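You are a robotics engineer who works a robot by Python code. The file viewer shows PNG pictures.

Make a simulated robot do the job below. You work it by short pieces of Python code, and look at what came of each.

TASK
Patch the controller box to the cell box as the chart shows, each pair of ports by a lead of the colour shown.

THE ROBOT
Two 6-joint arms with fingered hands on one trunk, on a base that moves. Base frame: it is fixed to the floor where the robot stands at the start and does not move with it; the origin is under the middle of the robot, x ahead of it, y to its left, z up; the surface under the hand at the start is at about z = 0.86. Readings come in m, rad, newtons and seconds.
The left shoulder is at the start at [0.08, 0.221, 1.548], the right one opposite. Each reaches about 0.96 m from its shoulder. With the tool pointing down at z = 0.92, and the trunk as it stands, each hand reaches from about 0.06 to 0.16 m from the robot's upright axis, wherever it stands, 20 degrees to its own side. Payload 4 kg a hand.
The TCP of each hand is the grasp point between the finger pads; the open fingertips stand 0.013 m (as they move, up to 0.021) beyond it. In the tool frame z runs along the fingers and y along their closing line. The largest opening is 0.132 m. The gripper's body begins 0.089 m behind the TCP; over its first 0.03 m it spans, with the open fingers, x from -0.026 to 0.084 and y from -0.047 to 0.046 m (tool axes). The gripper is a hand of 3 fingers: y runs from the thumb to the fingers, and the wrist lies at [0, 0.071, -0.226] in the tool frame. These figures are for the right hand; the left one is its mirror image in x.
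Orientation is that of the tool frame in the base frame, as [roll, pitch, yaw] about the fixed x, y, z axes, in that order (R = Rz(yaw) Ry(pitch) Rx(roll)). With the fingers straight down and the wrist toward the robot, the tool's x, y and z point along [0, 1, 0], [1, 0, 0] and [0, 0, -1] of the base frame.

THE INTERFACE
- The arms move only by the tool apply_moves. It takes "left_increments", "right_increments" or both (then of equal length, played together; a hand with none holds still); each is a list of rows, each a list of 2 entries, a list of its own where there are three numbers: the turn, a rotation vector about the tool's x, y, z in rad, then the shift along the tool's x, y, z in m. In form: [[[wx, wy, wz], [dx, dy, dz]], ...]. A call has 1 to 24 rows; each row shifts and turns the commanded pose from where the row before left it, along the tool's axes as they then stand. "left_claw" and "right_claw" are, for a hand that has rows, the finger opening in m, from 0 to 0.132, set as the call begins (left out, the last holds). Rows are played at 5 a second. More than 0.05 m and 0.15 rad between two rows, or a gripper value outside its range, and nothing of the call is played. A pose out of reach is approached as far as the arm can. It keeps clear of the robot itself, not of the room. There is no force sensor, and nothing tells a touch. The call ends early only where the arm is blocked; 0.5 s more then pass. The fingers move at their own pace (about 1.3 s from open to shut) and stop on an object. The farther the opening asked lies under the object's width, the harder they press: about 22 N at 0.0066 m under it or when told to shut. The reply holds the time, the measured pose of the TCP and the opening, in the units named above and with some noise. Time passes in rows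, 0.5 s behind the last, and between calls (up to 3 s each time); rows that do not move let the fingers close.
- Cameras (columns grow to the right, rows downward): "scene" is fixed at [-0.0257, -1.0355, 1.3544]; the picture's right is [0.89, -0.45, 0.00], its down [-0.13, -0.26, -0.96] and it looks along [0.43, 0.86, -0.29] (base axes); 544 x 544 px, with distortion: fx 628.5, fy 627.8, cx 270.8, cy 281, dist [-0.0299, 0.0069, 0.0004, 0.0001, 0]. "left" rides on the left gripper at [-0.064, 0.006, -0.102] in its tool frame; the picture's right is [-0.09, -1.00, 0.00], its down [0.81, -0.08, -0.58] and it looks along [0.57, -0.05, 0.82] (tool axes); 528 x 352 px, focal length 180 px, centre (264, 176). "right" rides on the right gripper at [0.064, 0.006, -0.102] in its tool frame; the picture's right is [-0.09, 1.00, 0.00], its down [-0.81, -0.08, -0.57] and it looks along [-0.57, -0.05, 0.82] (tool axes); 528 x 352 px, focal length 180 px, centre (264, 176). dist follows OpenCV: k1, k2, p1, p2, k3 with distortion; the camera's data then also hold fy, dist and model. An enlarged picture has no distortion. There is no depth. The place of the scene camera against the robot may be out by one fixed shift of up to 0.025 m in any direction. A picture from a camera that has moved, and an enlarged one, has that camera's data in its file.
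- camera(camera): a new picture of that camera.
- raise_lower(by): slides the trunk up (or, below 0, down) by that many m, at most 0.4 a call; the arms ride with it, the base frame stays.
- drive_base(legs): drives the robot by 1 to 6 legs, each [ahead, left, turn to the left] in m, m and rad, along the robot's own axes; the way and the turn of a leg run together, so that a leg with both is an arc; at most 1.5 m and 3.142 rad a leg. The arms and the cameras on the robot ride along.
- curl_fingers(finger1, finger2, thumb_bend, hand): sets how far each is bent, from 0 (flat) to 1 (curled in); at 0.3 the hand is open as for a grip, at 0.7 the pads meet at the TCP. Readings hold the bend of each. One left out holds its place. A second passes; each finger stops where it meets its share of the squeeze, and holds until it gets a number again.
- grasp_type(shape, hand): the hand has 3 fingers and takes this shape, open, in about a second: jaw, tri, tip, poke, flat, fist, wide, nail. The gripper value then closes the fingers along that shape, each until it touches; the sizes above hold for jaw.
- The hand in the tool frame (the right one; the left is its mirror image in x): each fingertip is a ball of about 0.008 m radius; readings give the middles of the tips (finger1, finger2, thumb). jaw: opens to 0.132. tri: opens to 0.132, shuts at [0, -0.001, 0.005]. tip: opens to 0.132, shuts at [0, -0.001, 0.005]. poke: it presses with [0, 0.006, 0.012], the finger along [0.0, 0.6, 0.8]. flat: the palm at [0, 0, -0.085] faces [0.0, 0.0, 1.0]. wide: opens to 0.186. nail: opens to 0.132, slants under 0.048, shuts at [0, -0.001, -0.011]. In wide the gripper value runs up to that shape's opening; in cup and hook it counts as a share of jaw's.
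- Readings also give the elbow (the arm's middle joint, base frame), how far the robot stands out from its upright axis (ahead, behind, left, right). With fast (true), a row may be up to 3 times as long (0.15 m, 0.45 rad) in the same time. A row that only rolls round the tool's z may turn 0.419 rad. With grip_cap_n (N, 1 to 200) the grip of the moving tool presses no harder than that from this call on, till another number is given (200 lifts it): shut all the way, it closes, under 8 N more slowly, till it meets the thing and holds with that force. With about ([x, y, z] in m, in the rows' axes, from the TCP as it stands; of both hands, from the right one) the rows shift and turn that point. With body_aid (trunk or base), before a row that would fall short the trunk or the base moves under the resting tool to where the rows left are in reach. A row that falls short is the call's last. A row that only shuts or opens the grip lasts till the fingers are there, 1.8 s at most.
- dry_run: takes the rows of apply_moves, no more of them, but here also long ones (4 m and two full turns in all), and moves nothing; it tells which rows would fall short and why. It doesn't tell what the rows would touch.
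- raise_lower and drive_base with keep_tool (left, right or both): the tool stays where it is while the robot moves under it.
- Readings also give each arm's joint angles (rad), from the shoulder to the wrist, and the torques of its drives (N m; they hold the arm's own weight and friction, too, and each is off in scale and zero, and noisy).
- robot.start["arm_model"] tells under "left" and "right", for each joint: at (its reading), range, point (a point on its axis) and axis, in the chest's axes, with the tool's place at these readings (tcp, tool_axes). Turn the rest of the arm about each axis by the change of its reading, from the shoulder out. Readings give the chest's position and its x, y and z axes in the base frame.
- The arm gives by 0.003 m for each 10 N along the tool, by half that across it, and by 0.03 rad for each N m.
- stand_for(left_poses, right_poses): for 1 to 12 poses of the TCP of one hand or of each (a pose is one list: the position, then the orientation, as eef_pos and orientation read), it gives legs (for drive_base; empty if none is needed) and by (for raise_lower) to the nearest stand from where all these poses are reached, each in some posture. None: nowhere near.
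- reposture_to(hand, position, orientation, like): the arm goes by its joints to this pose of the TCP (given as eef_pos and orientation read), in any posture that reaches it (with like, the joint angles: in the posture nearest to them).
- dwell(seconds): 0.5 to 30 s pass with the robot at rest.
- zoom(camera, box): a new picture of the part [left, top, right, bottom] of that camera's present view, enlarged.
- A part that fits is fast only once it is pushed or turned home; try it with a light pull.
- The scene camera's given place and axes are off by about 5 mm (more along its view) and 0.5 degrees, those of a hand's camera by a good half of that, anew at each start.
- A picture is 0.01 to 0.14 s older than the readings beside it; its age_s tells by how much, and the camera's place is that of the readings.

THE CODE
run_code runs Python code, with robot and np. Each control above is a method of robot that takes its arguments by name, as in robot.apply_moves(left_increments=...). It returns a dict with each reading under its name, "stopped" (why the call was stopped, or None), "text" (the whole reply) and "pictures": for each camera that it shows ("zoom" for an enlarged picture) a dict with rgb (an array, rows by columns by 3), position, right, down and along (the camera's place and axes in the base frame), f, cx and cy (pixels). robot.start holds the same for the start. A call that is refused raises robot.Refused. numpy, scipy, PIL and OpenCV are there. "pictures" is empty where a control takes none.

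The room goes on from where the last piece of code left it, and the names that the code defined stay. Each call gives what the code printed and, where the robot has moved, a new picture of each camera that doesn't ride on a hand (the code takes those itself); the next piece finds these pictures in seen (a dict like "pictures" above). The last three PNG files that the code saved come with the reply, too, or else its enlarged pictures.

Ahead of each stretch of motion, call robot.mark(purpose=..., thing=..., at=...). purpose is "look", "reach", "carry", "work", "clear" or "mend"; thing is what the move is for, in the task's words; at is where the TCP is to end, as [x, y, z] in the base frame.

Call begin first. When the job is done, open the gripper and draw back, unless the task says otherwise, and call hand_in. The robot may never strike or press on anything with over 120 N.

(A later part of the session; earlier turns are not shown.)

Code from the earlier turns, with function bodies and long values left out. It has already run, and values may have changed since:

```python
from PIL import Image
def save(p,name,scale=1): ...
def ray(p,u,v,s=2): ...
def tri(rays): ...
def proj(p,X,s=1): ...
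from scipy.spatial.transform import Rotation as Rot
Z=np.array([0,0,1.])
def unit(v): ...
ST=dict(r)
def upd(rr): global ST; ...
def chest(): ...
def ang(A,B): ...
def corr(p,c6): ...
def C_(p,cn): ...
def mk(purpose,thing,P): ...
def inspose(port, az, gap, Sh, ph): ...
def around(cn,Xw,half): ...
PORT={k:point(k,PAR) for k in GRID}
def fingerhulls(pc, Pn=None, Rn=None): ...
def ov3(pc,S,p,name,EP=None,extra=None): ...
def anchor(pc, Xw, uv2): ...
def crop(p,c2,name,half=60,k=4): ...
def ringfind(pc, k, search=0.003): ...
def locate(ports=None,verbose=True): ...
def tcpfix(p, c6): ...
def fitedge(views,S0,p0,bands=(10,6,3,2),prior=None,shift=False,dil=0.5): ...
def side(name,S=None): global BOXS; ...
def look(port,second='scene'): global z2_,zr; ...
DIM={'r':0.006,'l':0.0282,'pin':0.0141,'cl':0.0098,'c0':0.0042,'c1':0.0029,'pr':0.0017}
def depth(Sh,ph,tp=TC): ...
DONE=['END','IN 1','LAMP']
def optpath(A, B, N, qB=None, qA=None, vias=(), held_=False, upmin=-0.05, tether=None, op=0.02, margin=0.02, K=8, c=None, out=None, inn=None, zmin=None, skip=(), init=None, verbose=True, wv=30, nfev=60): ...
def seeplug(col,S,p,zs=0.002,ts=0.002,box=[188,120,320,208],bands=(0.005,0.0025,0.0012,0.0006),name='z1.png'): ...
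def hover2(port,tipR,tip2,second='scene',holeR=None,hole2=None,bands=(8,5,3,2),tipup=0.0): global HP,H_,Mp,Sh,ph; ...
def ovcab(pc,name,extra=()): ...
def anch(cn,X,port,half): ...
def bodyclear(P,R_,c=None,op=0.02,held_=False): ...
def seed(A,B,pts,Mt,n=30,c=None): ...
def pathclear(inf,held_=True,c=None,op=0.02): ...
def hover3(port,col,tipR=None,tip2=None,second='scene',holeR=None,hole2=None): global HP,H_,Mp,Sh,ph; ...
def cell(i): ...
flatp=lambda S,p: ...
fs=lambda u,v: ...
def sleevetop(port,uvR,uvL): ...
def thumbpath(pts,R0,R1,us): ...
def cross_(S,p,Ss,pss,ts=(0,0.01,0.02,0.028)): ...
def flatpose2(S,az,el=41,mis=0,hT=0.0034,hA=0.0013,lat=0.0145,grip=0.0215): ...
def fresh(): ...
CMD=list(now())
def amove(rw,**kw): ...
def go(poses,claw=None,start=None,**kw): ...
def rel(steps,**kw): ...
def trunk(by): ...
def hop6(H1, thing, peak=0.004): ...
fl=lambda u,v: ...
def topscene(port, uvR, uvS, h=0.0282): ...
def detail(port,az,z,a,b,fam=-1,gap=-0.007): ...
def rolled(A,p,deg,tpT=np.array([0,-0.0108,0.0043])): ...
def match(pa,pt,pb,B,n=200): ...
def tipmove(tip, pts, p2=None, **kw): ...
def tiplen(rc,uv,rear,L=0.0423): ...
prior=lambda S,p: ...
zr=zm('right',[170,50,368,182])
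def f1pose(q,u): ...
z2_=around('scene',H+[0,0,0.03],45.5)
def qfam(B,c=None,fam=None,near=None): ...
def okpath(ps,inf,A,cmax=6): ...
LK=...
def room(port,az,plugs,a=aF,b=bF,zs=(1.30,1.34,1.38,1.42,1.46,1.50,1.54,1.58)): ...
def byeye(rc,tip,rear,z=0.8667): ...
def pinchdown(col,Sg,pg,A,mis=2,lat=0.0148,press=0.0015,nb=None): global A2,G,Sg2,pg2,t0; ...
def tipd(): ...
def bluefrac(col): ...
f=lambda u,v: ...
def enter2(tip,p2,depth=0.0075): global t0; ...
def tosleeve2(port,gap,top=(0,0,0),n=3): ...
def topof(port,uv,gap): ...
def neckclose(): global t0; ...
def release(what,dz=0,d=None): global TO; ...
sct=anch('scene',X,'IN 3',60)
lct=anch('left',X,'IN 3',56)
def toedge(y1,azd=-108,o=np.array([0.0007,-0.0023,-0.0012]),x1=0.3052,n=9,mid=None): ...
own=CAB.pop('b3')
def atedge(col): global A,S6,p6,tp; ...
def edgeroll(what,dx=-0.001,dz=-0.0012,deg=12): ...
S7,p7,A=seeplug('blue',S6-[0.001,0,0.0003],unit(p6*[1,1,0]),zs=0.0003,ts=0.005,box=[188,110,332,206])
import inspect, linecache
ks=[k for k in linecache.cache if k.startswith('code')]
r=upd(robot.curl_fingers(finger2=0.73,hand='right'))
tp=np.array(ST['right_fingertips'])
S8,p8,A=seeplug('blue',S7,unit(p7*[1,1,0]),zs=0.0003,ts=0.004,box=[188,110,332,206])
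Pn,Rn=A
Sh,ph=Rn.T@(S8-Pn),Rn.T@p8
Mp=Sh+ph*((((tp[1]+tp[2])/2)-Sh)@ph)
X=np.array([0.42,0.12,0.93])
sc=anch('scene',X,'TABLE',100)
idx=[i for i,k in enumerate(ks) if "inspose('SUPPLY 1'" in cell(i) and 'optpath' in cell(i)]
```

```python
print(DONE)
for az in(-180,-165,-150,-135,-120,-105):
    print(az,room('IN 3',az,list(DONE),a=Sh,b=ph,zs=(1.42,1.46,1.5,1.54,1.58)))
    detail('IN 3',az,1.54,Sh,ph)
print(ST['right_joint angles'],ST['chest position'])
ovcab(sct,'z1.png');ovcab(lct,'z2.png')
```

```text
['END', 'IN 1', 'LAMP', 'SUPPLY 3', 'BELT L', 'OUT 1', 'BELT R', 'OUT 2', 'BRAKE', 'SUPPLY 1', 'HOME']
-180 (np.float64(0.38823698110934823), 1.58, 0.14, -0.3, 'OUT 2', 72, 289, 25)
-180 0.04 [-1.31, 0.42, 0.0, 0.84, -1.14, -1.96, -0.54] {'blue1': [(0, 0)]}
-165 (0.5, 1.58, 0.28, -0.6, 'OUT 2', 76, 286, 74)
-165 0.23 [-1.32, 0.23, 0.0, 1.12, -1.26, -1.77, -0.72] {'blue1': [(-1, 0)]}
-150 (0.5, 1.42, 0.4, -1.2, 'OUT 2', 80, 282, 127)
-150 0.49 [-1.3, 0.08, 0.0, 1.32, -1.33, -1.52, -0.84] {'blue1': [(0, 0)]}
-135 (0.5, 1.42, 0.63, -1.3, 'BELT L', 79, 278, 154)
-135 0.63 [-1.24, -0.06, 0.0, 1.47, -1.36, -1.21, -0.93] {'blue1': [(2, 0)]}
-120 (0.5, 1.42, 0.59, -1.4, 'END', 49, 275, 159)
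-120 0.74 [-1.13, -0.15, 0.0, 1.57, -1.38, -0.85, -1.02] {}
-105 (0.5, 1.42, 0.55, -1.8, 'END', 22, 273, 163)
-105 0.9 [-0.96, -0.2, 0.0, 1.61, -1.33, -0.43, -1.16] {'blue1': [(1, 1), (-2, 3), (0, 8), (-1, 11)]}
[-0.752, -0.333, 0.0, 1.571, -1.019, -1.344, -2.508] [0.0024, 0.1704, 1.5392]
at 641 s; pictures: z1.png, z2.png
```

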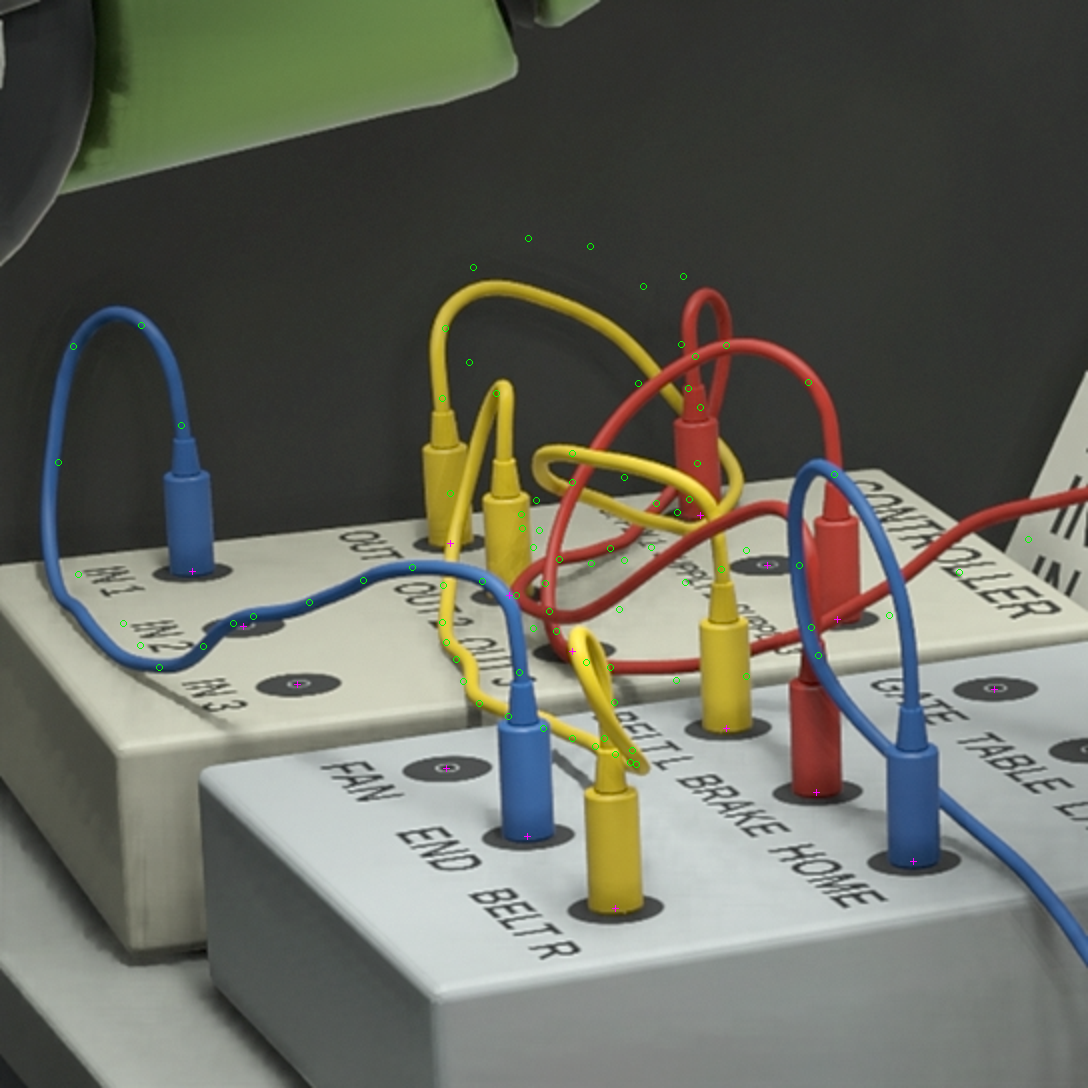

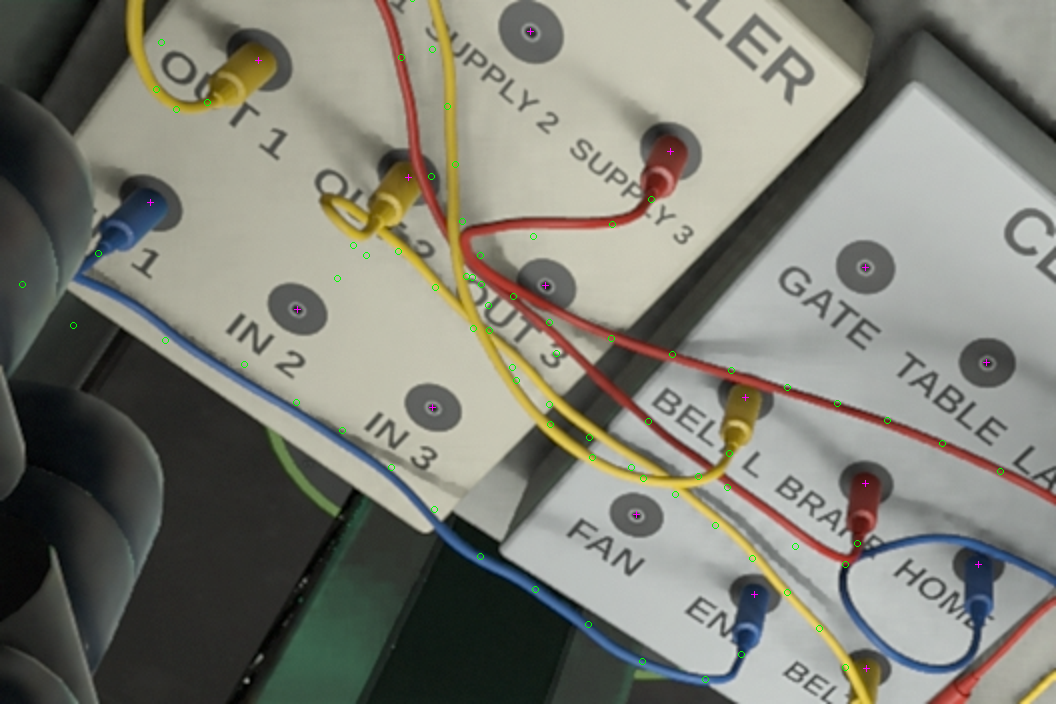

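```python
A=tuple(CMD);B=inspose('IN 3',-150,0.016,Sh,ph);cc=chest();qB=qfam(B,cc,-1);print(qB,np.degrees(ang(A[1],B[1])))
V=[[0.335,-0.055,0.97],[0.455,0.10,1.15],[0.40,0.285,1.08]]
Q0=seed(A,B,[(V[0],0.1),(V[1],0.55),(V[2],0.9)],Mp,c=cc)
ps,inf=optpath(A,B,23,held_=True,init=Q0,vias=V,wv=25,upmin=-0.05,out=((0,0,1),0.025),inn=((0,0.1,-1),0.03),margin=0.03,c=cc,qB=qB)
print(np.round([p+R_@Mp for p,R_ in ps],3).tolist());pathclear(inf,c=cc);print(np.round(inf['Q'][::3],2));print(np.round([R_@ph for p,R_ in ps][::2],2).tolist());ok=okpath(ps,inf,A,8)
```

```text
[-1.3021  0.0562  0.      1.4158 -1.3242 -1.5359 -0.9153] 92.89157758971963
{'cost': 2.22, 'pen': {'len': 0.21, 'rot': 0.14, 'q': 0.12, 'acc': 0.61, 'qacc': 0.51, 'lim': 0.03, 'via1': 0.24, 'via2': 0.12, 'out': 0.07, 'up': 0.14}, 'clear': {'cables': 0.028}, 'wmax': 0.139, 'vmax': 0.046, 'upmin': -0.065, 'end': [-0.067, -0.065]}
[[0.309, -0.067, 0.891], [0.32, -0.059, 0.934], [0.329, -0.048, 0.977], [0.337, -0.035, 1.014], [0.343, -0.019, 1.057], [0.347, -0.004, 1.099], [0.353, 0.012, 1.131], [0.366, 0.03, 1.149], [0.386, 0.051, 1.156], [0.409, 0.077, 1.154], [0.428, 0.109, 1.141], [0.438, 0.144, 1.122], [0.439, 0.181, 1.102], [0.433, 0.214, 1.088], [0.423, 0.245, 1.079], [0.414, 0.271, 1.071], [0.406, 0.292, 1.059], [0.4, 0.308, 1.044], [0.395, 0.319, 1.03], [0.39, 0.327, 1.017], [0.386, 0.335, 0.998], [0.385, 0.339, 0.978], [0.385, 0.34, 0.968]]
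table [3, 21, 65, 99, 99, 99, 99, 99, 99, 99, 99, 99, 99, 99, 99, 99, 99, 99, 99, 99, 99, 99, 86, 75]
ctrl [99, 99, 99, 99, 99, 99, 99, 99, 99, 99, 99, 99, 99, 99, 99, 99, 99, 99, 97, 81, 66, 47, 27, 16]
cables [84, 73, 65, 75, 98, 99, 99, 99, 99, 99, 99, 99, 99, 99, 93, 84, 76, 65, 55, 50, 44, 28, 11, 3]
[[-0.73 -0.33  0.    1.57 -1.02 -1.33 -2.52]
 [-0.71 -0.26  0.    1.83 -0.98 -1.57 -2.84]
 [-0.76 -0.15  0.    2.13 -1.08 -1.83 -2.85]
 [-0.8  -0.03  0.    2.23 -1.07 -1.81 -2.86]
 [-0.91  0.01  0.    2.05 -0.99 -1.5  -2.78]
 [-1.09  0.01  0.    1.89 -1.11 -1.35 -2.37]
 [-1.22  0.02  0.    1.73 -1.28 -1.4  -1.77]
 [-1.29  0.04  0.    1.53 -1.34 -1.5  -1.2 ]]
[[-0.44, -0.9, 0.04], [-0.48, -0.87, 0.08], [-0.58, -0.81, -0.06], [-0.63, -0.73, -0.27], [-0.53, -0.75, -0.39], [-0.32, -0.84, -0.43], [-0.12, -0.87, -0.48], [-0.04, -0.77, -0.64], [-0.02, -0.59, -0.81], [-0.02, -0.39, -0.92], [-0.01, -0.17, -0.99], [0.0, -0.0, -1.0]]
right 23 rows; far: [] min margin 0.13 max step 0.21 end q [-1.3   0.06  0.    1.42 -1.32 -1.54 -0.92]
right clear {'table': (0.021, 0, 1), 'back': (0.439, 12, 2), 'left': (0.126, 22, 10), 'cell': (0.05, 0, 6), 'ctrl': (0.022, 22, 0), 'chart': (0.291, 22, 2)}
every row is in reach
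at 641 s; pictures: scene
```

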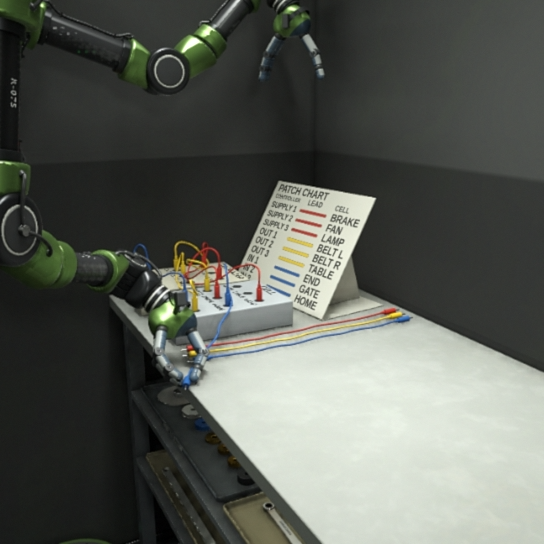

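```python
V=[[0.365,-0.04,1.0],[0.485,0.12,1.14],[0.41,0.285,1.07]]
Q0=seed(A,B,[(V[0],0.1),(V[1],0.5),(V[2],0.88)],Mp,c=cc)
ps,inf=optpath(A,B,24,held_=True,init=Q0,vias=V,wv=55,upmin=-0.05,out=((0.15,0,1),0.025),inn=((0,0.1,-1),0.03),margin=0.03,c=cc,qB=qB)
print(np.round([p+R_@Mp for p,R_ in ps],3).tolist());pathclear(inf,c=cc);print(np.round(inf['Q'][::3],2));print(np.round([R_@ph for p,R_ in ps][::2],2).tolist());ok=okpath(ps,inf,A,8)
```

```text
{'cost': 2.75, 'pen': {'len': 0.23, 'rot': 0.13, 'q': 0.13, 'acc': 0.87, 'qacc': 0.62, 'lim': 0.09, 'via1': 0.11, 'via2': 0.07, 'out': 0.09, 'in': 0.03, 'up': 0.35}, 'clear': {'cables': 0.037}, 'wmax': 0.139, 'vmax': 0.046, 'upmin': -0.074, 'end': [-0.097, -0.074]}
[[0.31, -0.069, 0.883], [0.326, -0.063, 0.915], [0.344, -0.053, 0.953], [0.359, -0.041, 0.991], [0.367, -0.029, 1.034], [0.368, -0.017, 1.078], [0.367, -0.004, 1.117], [0.368, 0.011, 1.148], [0.376, 0.029, 1.169], [0.394, 0.047, 1.18], [0.421, 0.068, 1.178], [0.452, 0.094, 1.162], [0.475, 0.124, 1.137], [0.485, 0.156, 1.114], [0.481, 0.189, 1.099], [0.468, 0.22, 1.09], [0.45, 0.247, 1.084], [0.431, 0.268, 1.075], [0.413, 0.285, 1.065], [0.399, 0.299, 1.053], [0.391, 0.313, 1.037], [0.387, 0.327, 1.011], [0.386, 0.337, 0.983], [0.385, 0.34, 0.968]]
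table [3, 14, 46, 84, 99, 99, 99, 99, 99, 99, 99, 99, 99, 99, 99, 99, 99, 99, 99, 99, 99, 99, 99, 91, 75]
ctrl [99, 99, 99, 99, 99, 99, 99, 99, 99, 99, 99, 99, 99, 99, 99, 99, 99, 99, 99, 99, 99, 86, 60, 31, 16]
cables [84, 75, 62, 61, 80, 99, 99, 99, 99, 99, 99, 99, 99, 99, 99, 99, 89, 81, 71, 63, 60, 56, 37, 14, 3]
[[-0.73 -0.33  0.    1.57 -1.02 -1.33 -2.52]
 [-0.67 -0.25  0.    1.75 -0.98 -1.47 -2.83]
 [-0.69 -0.14  0.    2.04 -1.06 -1.74 -2.86]
 [-0.75 -0.02  0.    2.28 -1.11 -1.89 -2.85]
 [-0.79  0.05  0.    2.14 -1.02 -1.6  -2.84]
 [-0.91  0.05  0.    1.9  -1.07 -1.32 -2.51]
 [-1.13  0.01  0.    1.82 -1.29 -1.39 -1.91]
 [-1.28 -0.    0.    1.68 -1.37 -1.53 -1.32]
 [-1.3   0.06  0.    1.42 -1.32 -1.54 -0.92]]
[[-0.43, -0.9, 0.04], [-0.44, -0.89, 0.08], [-0.56, -0.83, -0.03], [-0.65, -0.72, -0.24], [-0.62, -0.67, -0.41], [-0.46, -0.75, -0.47], [-0.25, -0.84, -0.48], [-0.13, -0.8, -0.59], [-0.06, -0.64, -0.77], [-0.01, -0.43, -0.9], [0.02, -0.19, -0.98], [0.01, -0.02, -1.0]]
right 24 rows; far: [] min margin 0.12 max step 0.20 end q [-1.3   0.06  0.    1.42 -1.32 -1.54 -0.92]
right clear {'table': (0.014, 0, 1), 'back': (0.395, 13, 2), 'left': (0.126, 23, 10), 'cell': (0.048, 0, 6), 'ctrl': (0.022, 23, 0), 'chart': (0.268, 14, 2)}
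every row is in reach
at 641 s; pictures: scene
```

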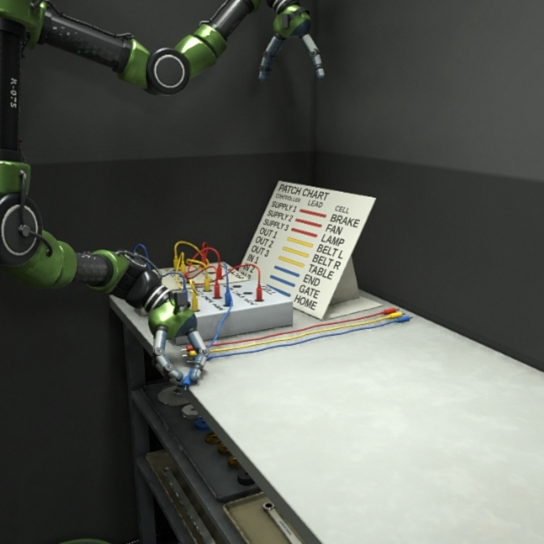

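```python
mk('carry','second blue lead, plug to IN 3',B[0]);go(ps);print(ST['right_fingertips'],tipd())
```

```text
t 645.9 err [-0.7 -1.4 -2.4] to CMD [-0.7 -1.4 -2.4] [-0.002 -0.004 -0.002] cz 1.5406
[[0.0116, 0.021, 0.0047], [-0.0122, 0.0108, 0.005], [0.0002, -0.01, 0.0058]] 24.228908353452493
at 646 s; pictures: scene
```

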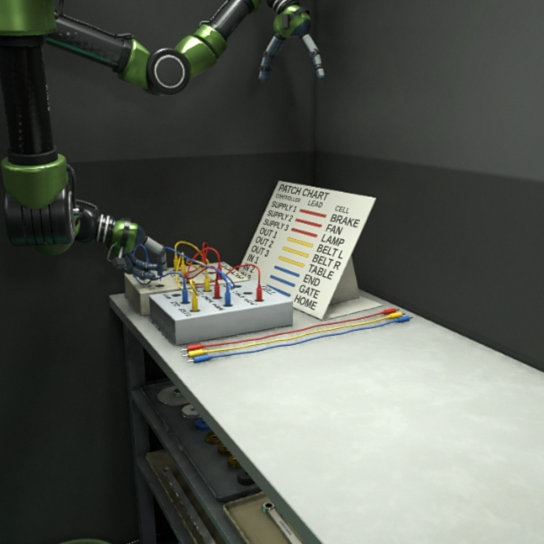

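```python
look('IN 3');save(around('left',np.array([0.43,0.26,0.95]),90),'z3.png',2)
```

```text
crop origin (386, 410)
at 648 s; pictures: z1.png, z2.png, z3.png
```

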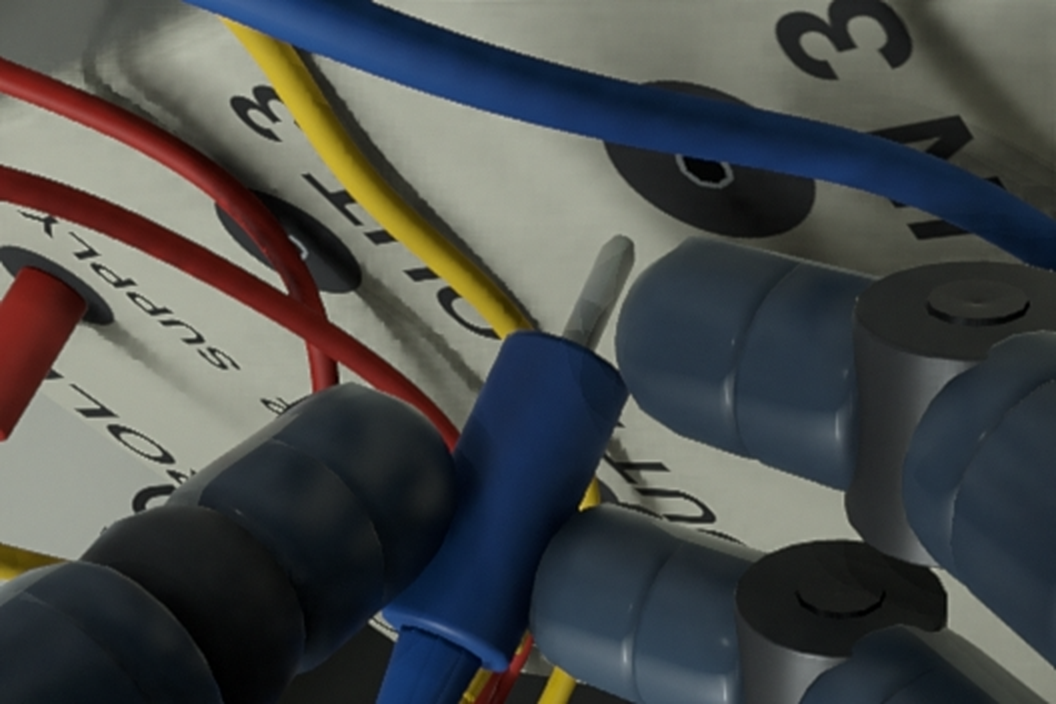

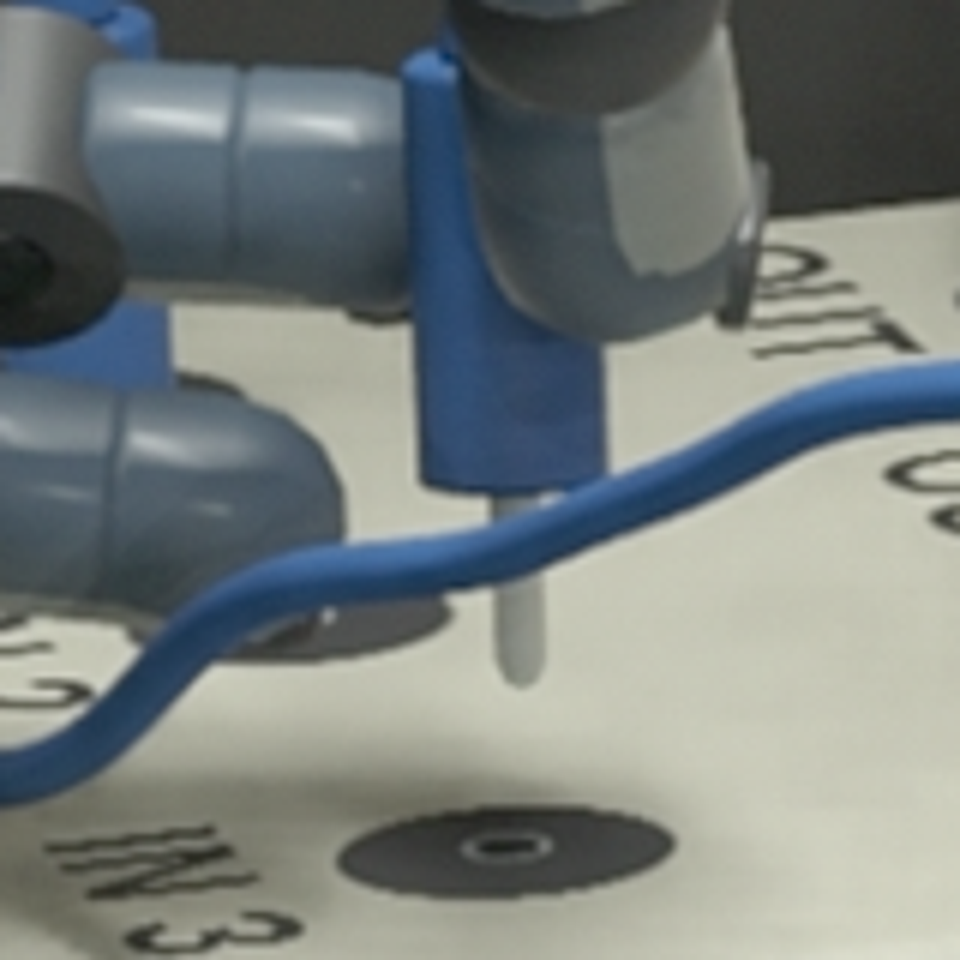

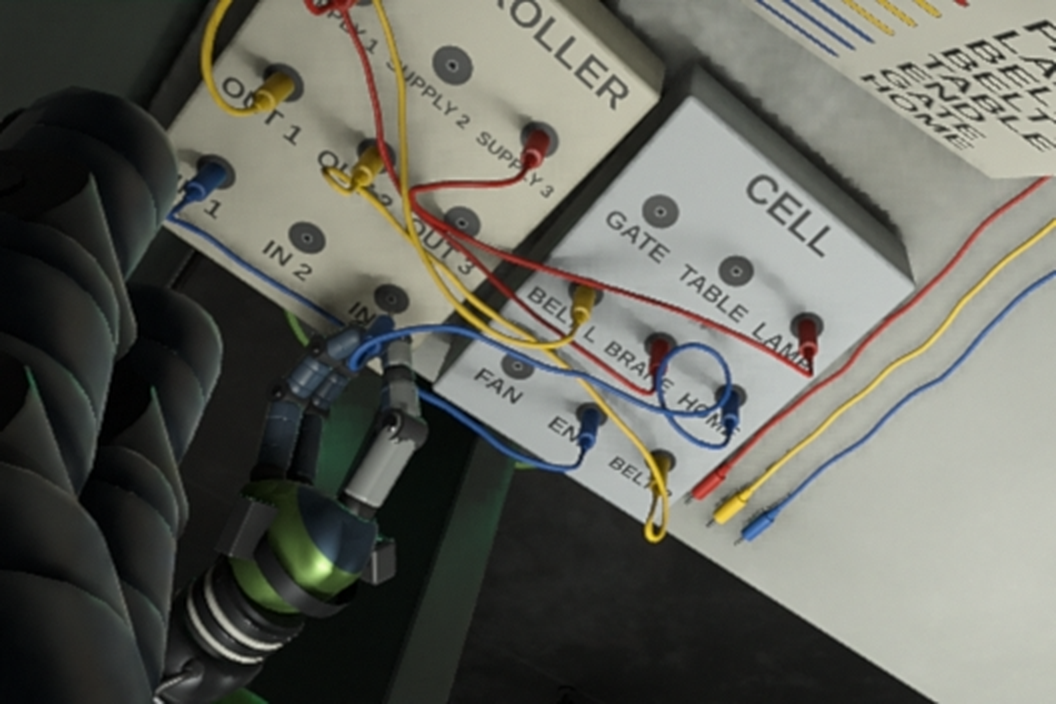

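```python
H=PORT['IN 3'];f=lambda u,v:(386+u/3,410+v/3)
tip,p2=hover2('IN 3',(625,236),f(521,686),holeR=(704/2,166/2) if False else None)
print(np.round((HP[0]+np.array(ST['right_fingertips'])@HP[1].T-H)*1e3).tolist())
c6,zw=locate(verbose=False);r0=corr(C_(zr,'right'),c6);print(ringfind(r0,'IN 3',0.004));rc=anchor(r0,H,ringfind(r0,'IN 3',0.004)[0]);s0=C_(z2_,'scene');sc=anchor(s0,H,ringfind(s0,'IN 3',0.004)[0])
So=[f(*q) for q in[(0,780),(120,700),(200,620),(300,575),(480,555),(640,490),(800,410),(950,388)]]
for pt in[(1050,232),(960,195),(860,160),(700,128),(500,80),(300,20)]: print(pt,match(rc,pt,sc,So))
```

```text
ports ['IN 3', 'OUT 3'] [ 0.0003 -0.0013 -0.      0.0005  0.0002  0.0001] res 0.3
tip by eye [ 0.3791 -4.4229 12.2825] 0.0
tip [ 0.434  -4.2746 12.0191] p [-0.0376 -0.0662 -0.9971] fit 0.20 [[33, 8, 24], [28, 7, 37]] d,grip,angle [ 0.9 18.9 47.4] finger 1 over shoulder -8.5
[[-19.0, -5.0, 27.0], [-4.0, 7.0, 44.0], [6.0, -14.0, 46.0]]
(array([705.7486, 163.6179]), np.float64(0.75))
(1050, 232) ([-30.9, 12.1, 4.9], np.float64(1.2), [386.0, 670.0])
(960, 195) ([-31.9, 0.5, 9.8], np.float64(0.06), [392.0, 666.0])
(860, 160) ([-30.8, -9.5, 14.8], np.float64(0.05), [411.0, 653.0])
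(700, 128) ([-28.6, -22.1, 22.2], np.float64(0.03), [438.0, 631.0])
(500, 80) ([-26.4, -35.8, 29.8], np.float64(0.05), [468.0, 610.0])
(300, 20) ([-22.0, -47.1, 34.1], np.float64(0.03), [506.0, 599.0])
at 648 s; pictures: z1.png, z2.png
```

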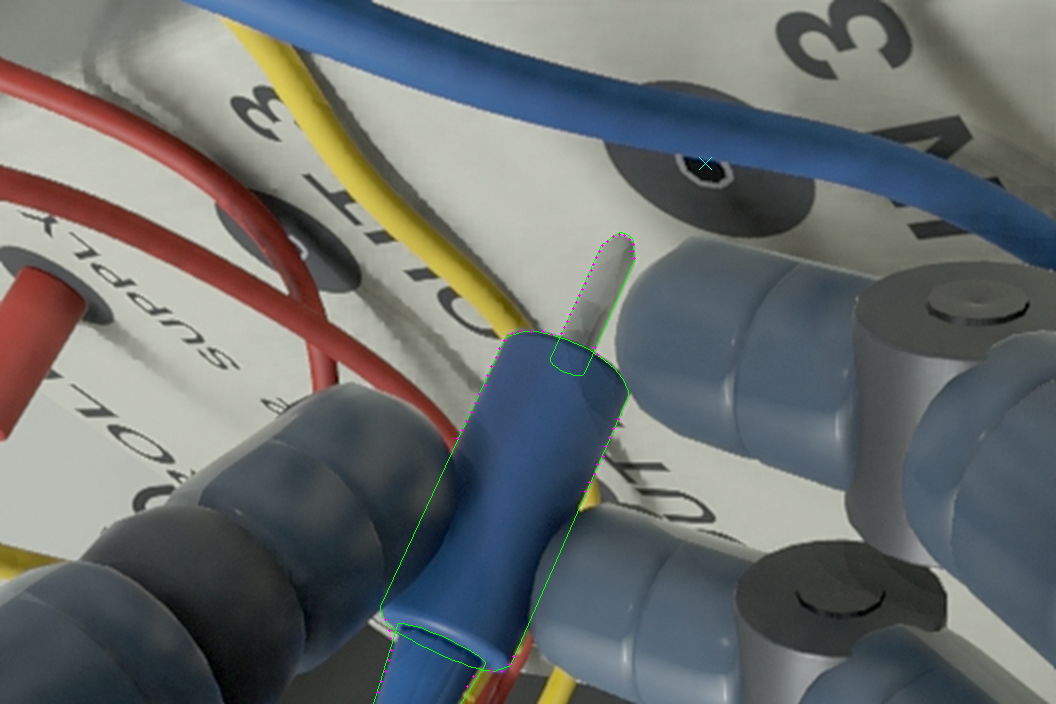

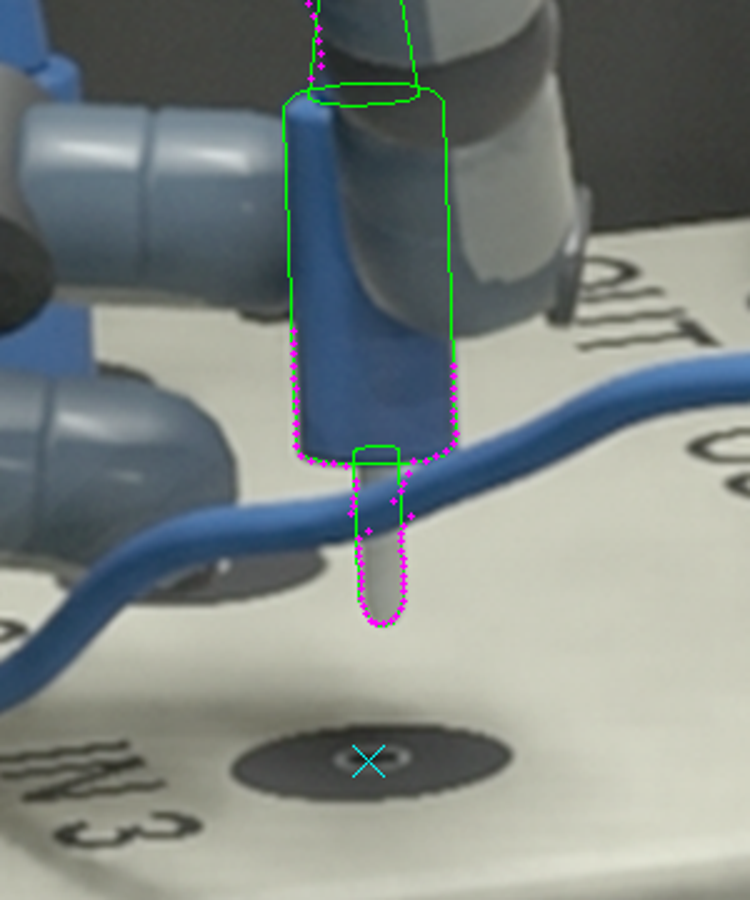

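```python
Pn,Rn=HP;R1=Rot.from_rotvec(np.cross(p2,-Z)).as_matrix()@Rn
for y in(0.021,0.017,0.014,0.011,0.009,0.007):
    X=R1@(np.array([0.0116,y,0.0047])-Sh);print(y,np.round(X*1e3,1),'radial %.1f'%(np.linalg.norm(X[:2])*1e3))
print(np.round(R1,2))
idx=[i for i,k in enumerate(ks) if "finger1=0.69" in cell(i) or "finger1=0.68" in cell(i)]
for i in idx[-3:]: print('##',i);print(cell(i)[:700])
print(LK)
```

```text
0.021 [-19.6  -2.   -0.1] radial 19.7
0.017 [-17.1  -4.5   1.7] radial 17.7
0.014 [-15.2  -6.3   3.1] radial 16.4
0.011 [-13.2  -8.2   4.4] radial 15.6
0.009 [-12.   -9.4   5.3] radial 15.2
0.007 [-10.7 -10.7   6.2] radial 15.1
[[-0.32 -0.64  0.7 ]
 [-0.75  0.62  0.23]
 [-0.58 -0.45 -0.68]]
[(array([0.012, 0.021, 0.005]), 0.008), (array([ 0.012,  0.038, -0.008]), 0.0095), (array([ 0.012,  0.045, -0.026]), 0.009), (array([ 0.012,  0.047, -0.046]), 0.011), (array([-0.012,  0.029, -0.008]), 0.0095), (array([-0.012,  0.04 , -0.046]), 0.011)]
at 648 s; pictures: none, as the robot has not moved
```

```python
print(DIM);mk('work','plug into IN 3',CMD[0]+[0,0.004,-0.02])
r=upd(robot.curl_fingers(finger1=0.69,hand='right'));print(r['right_fingertips'],r['right_bend'])
tip1=tipmove(tip,np.array([[0.3,-3,10],[0.1,-1,6],[0,0,3.2]])/1e3,p2);print(tipd())
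```

```text
{'r': 0.006, 'l': 0.0282, 'pin': 0.0141, 'cl': 0.0098, 'c0': 0.0042, 'c1': 0.0029, 'pr': 0.0017}
[[0.0127, 0.0112, 0.0062], [-0.0118, 0.0107, 0.0028], [0.0, -0.0114, 0.0044]] [0.68, 0.69, 0.7]
t 650.9 err [ 1.9 -1.6 -1.8] to CMD [ 1.9 -1.6 -1.8] [-0.001  0.003 -0.003] cz 1.5406
[[0.0127, 0.0112, 0.0062], [-0.0126, 0.0127, 0.0043], [0.0004, -0.0082, 0.003]]
24.647515087732476
at 651 s; pictures: scene
```

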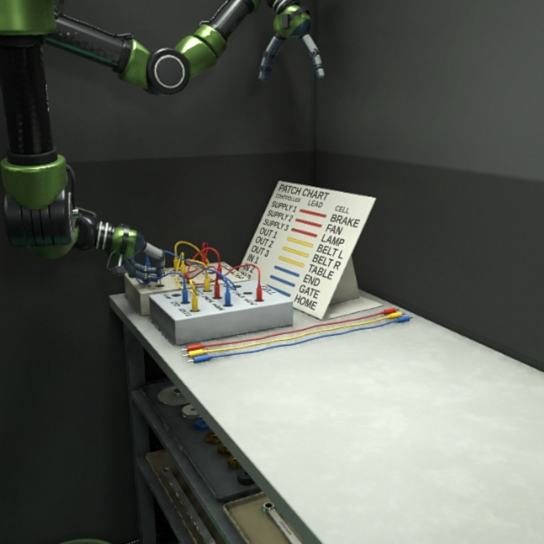

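```python
look('IN 3')
```

```text
crop origin (386, 410)
at 651 s; pictures: z1.png, z2.png
```

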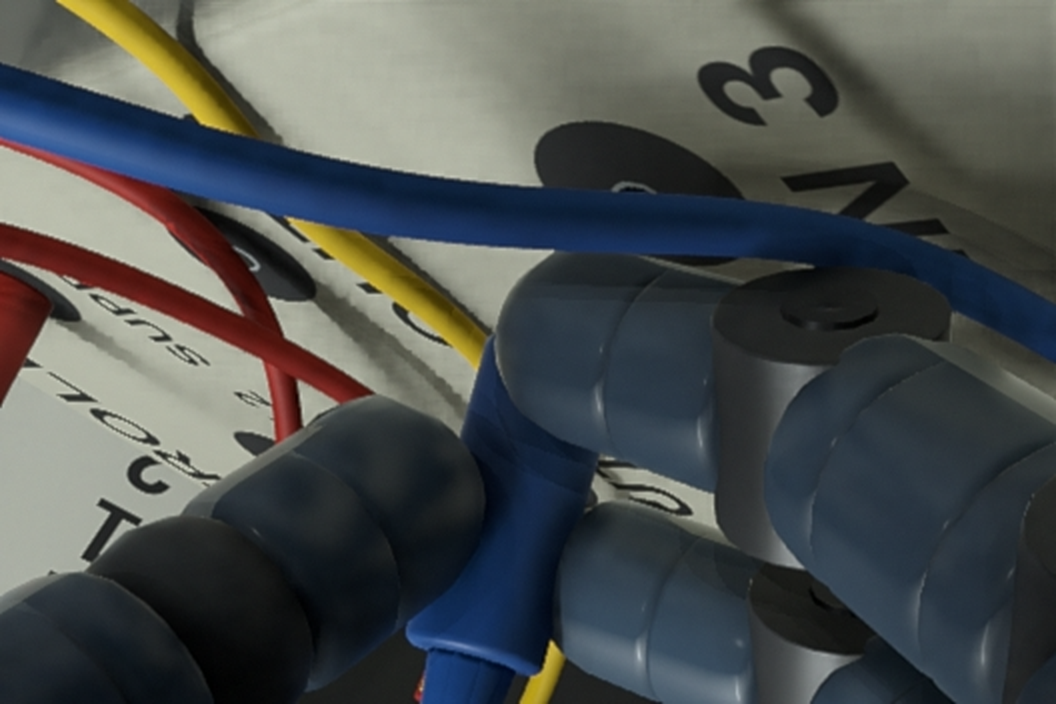

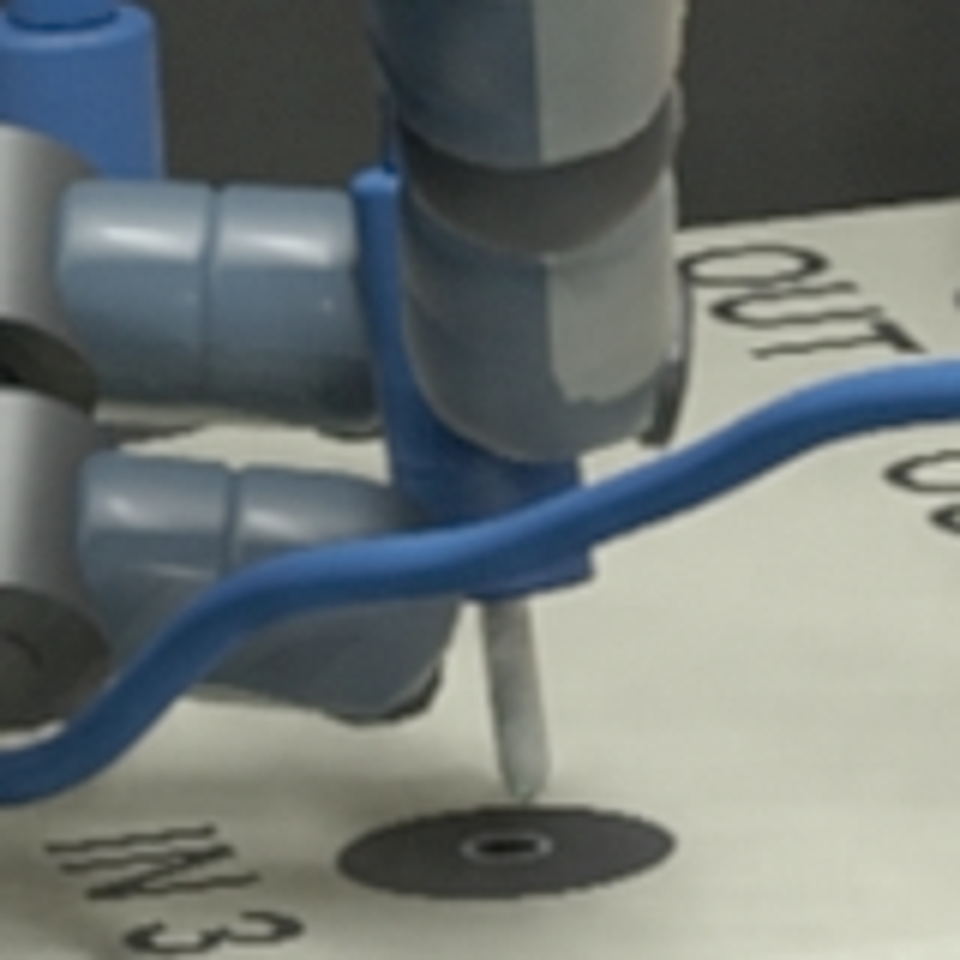

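```python
zl=around('left',H+[0,0,0.02],44);lc0=C_(zl,'left');ol=crop(zl,proj(lc0,H+[0,0,0.015],2),'z3.png',130,4);print(ol)
```

```text
(402, 212)
at 651 s; pictures: z3.png
```

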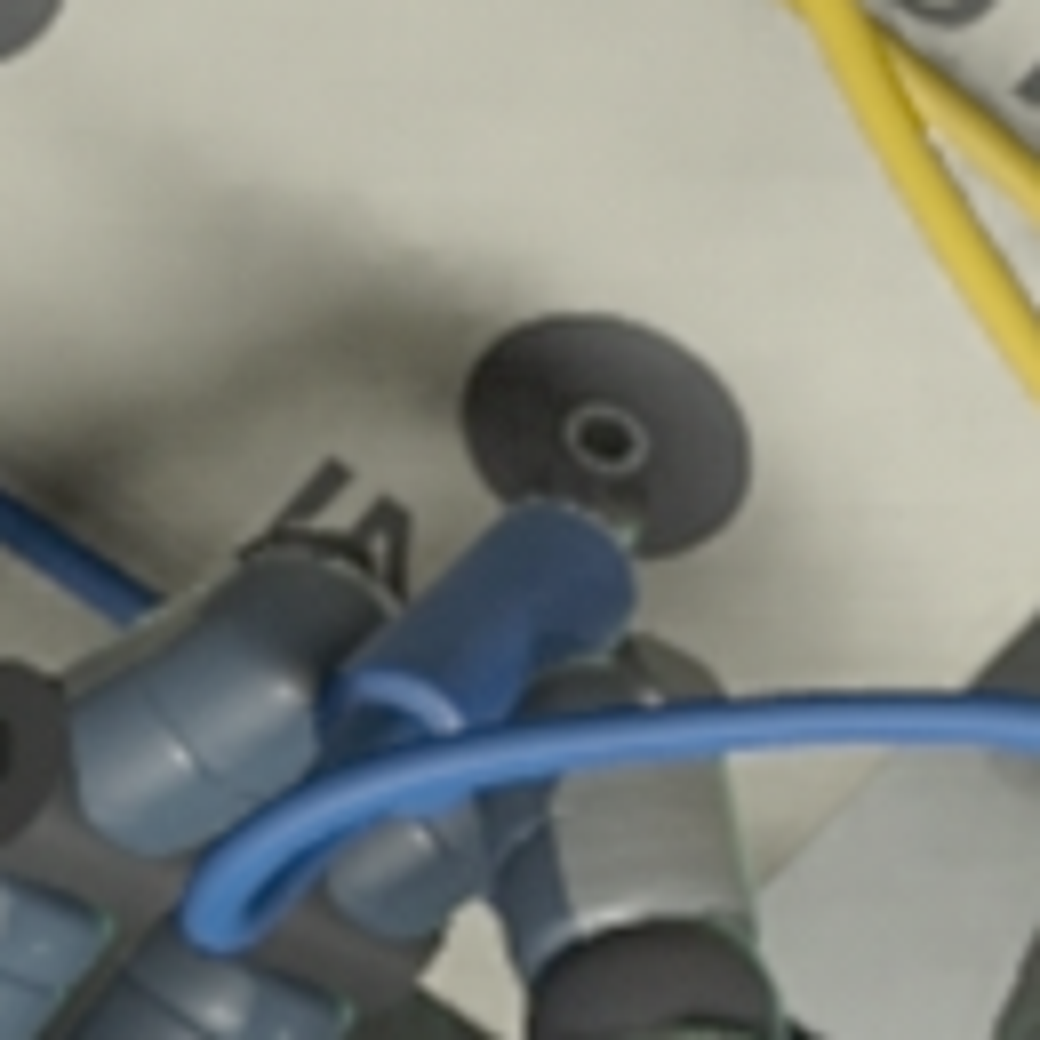

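```python
s0=C_(z2_,'scene');sc=anchor(s0,H,ringfind(s0,'IN 3',0.004)[0]);fl=ringfind(lc0,'IN 3',0.006);print(fl,(402+606/4,212+438/4));lc=anchor(lc0,H,fl[0])
g=lambda u,v:(402+u/4,212+v/4)
tw,er=tri([ray(sc,*f(527,799)),ray(lc,*g(634,486))]);print((tw-H)*1e3,er)
sw,er=tri([ray(sc,*f(500,585)),ray(lc,*g(570,566))]);print((sw-H)*1e3,er)
c6,zw=locate(verbose=False);r0=corr(C_(zr,'right'),c6);Pn,Rn=tcpfix(zr,c6);fr=ringfind(r0,'IN 3',0.003);print(fr)
rc=anchor(r0,H,fr[0]);Pn=Pn+rc['position']-r0['position'];print((rc['position']-r0['position'])*1e3)
p0=unit(tw-sw);S0=tw-p0*DIM['pin'];print(p0)
S2,p2,EP,e,sh,pp=fitedge([(rc,fingerhulls(rc,Pn,Rn),1),(sc,fingerhulls(sc,Pn,Rn),1),(lc,fingerhulls(lc,Pn,Rn),1)],S0,p0,bands=(8,5,3,2),prior=lambda S,p:(S+p*DIM['pin']-tw)/0.0006)
tip=S2+p2*DIM['pin']-H;print(tip*1e3,p2,e,[[len(a) for j,a in ep] for ep in EP])
for i,nm in enumerate(('z1.png','z2.png','z3.png')):
    ov3(pp[i],S2,p2,nm,EP[i],extra=H)
    if i: c=proj(pp[i],S2,2);w=150 if i==1 else 90;Image.open(nm).crop((int(c[0]-w),int(c[1]-w*1.2),int(c[0]+w),int(c[1]+w*1.2))).resize((750,900),Image.BICUBIC).save(nm)
```

```text
(array([553.2278, 320.9   ]), np.float64(0.8472222222222222)) (553.5, 321.5)
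[ 0.6479 -3.5312  4.3642] [np.float64(9.59344554189639e-06), np.float64(9.593445541914138e-06)]
[ 0.5422 -1.984  18.2825] [np.float64(0.0005237187117491742), np.float64(0.0005237187117491597)]
(array([642.8683, 197.0849]), np.float64(0.6666666666666666))
[ 0.12   -0.2782 -0.1109]
[ 0.0075 -0.1105 -0.9939]
[ 0.7009 -3.8638  4.3123] [ 0.0338 -0.157  -0.987 ] 0.2266772148740481 [[19, 6, 0], [13, 9, 38], [28, 0, 18]]
at 651 s; pictures: z1.png, z2.png, z3.png
```

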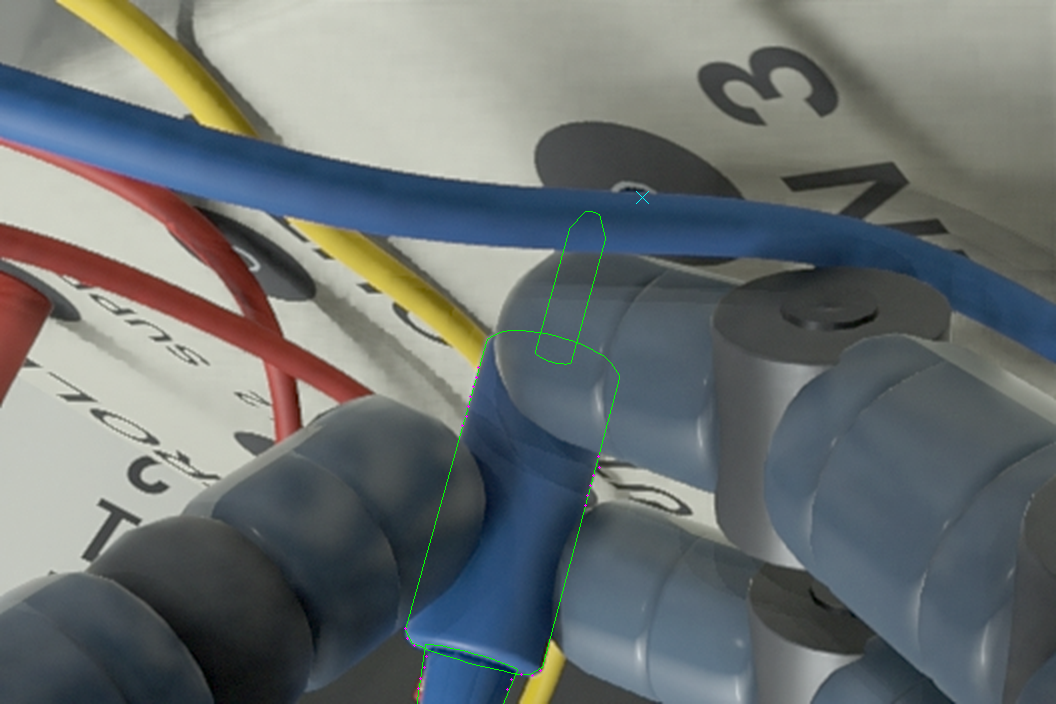

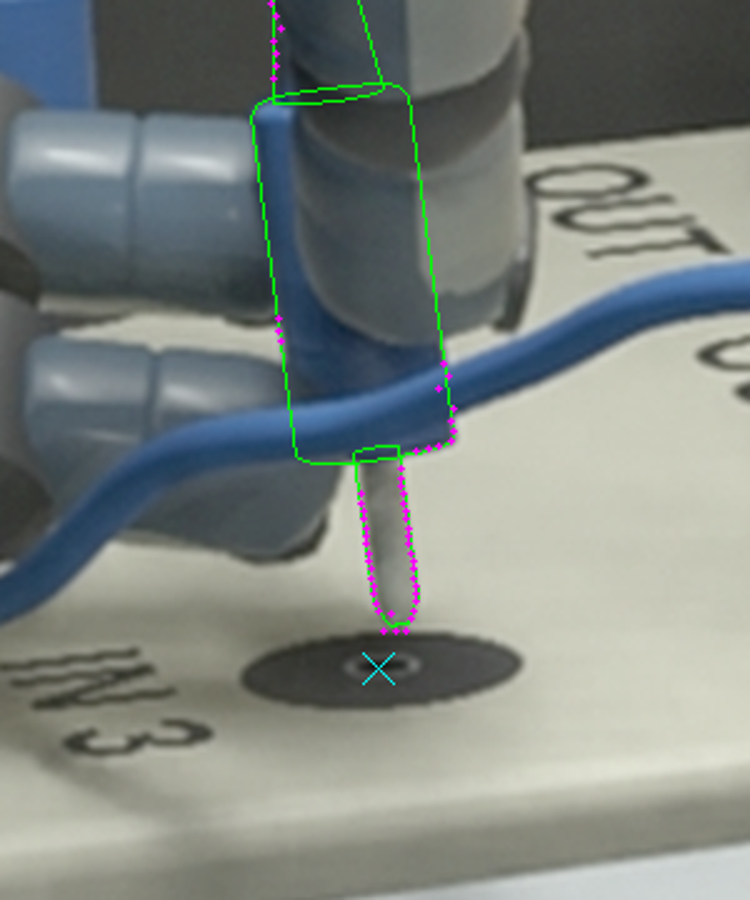

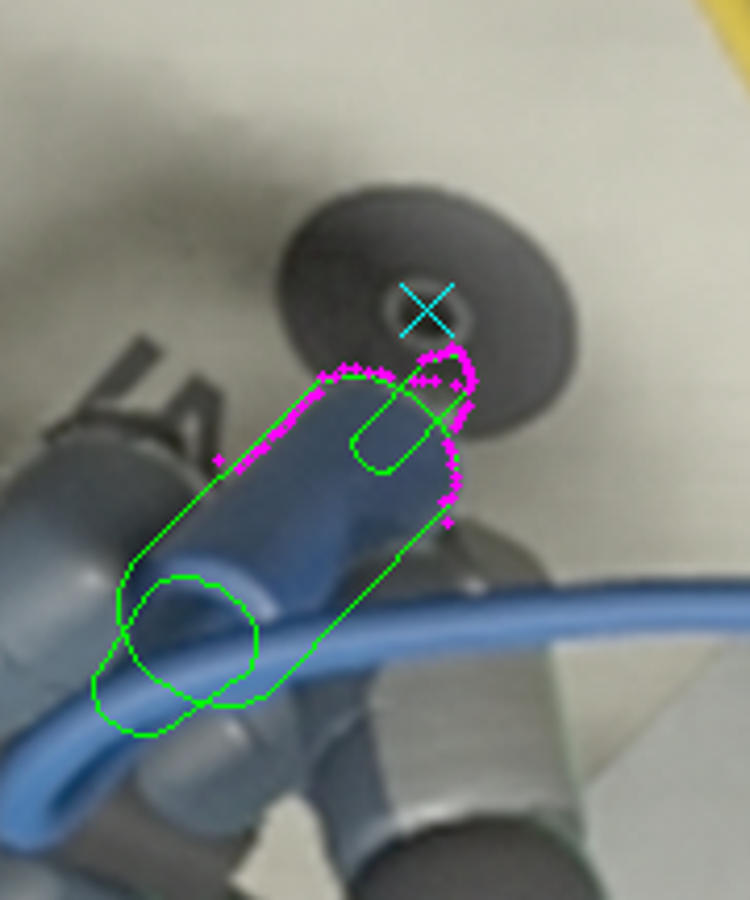

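```python
Sh0,ph0=Sh.copy(),ph.copy();Sh,ph=Rn.T@(S2-Pn),Rn.T@p2;tp=np.array(ST['right_fingertips']);Mp=Sh+ph*((((tp[1]+tp[2])/2)-Sh)@ph);HP=(Pn,Rn)
print(Sh0*1e3,ph0,Sh*1e3,ph,np.round(depth(Sh,ph,tp),1))
R1=Rot.from_rotvec(np.cross(p2,-Z)).as_matrix()@Rn
for X in list(tp)+[np.array([0.012,0.030,-0.008]),np.array([0.012,0.04,-0.026]),np.array([0.012,0.044,-0.046])]:
    X=R1@(X-Sh);print(np.round(X*1e3,1),'radial %.1f'%(np.linalg.norm(X[:2])*1e3))
print(bodyclear(H+[0,0,0.0063]-R1@Sh,R1))
```

```text
[ 3.819   9.5975 18.8173] [0.5787 0.4547 0.677 ] [ 5.2935  8.4474 17.8798] [0.6797 0.3257 0.6572] [ 2.1 19.1 48.9]
[-12.2  -6.8   1.7] radial 14.0
[-5.9 10.  19.7] radial 11.6
[  2.5 -13.1  18.5] radial 13.4
[-33.9   1.7   5.4] radial 33.9
[-52.6   2.5  14. ] radial 52.6
[-68.7  -1.4  25.8] radial 68.7
([-1.28, 0.0, 0.0, 1.38, -1.29, -1.44, -0.63], 0.57, {'cell': 34, 'ctrl': -2, 'cables': 0})
at 651 s; pictures: none, as the robot has not moved
```

```python
tip1=tipmove(tip,np.array([[0.5,-2.7,4.0],[0.2,-1.2,3.4],[0,-0.2,2.8],[0,0,2.5]])/1e3,p2);print(tipd())
```

```text
t 652.2 err [ 1.3 -2.4 -0.9] to CMD [ 1.3 -2.4 -0.9] [-0.005 -0.003 -0.003] cz 1.5406
[[0.0127, 0.0112, 0.0062], [-0.0121, 0.013, 0.005], [0.0004, -0.0082, 0.003]]
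24.691901506364392
at 652 s; pictures: scene
```

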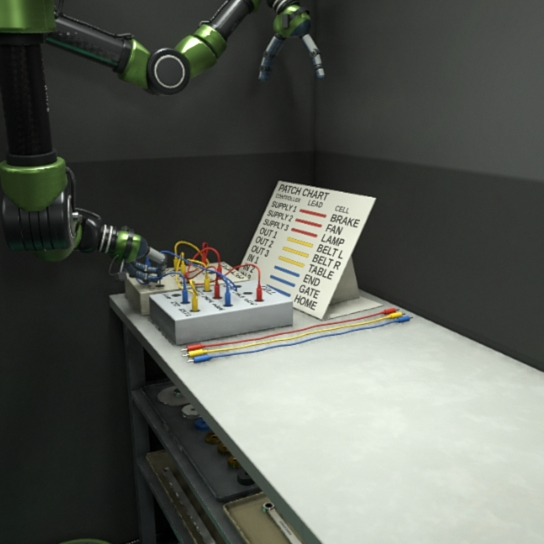

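```python
def look3(port):
    global zl,lc0,ol
    look(port);zl=around('left',PORT[port]+[0,0,0.02],44);lc0=C_(zl,'left');ol=crop(zl,proj(lc0,PORT[port]+[0,0,0.015],2),'z3.png',130,4);print('left origin',ol)
look3('IN 3')
```

```text
crop origin (386, 410)
left origin (402, 214)
at 652 s; pictures: z1.png, z2.png, z3.png
```

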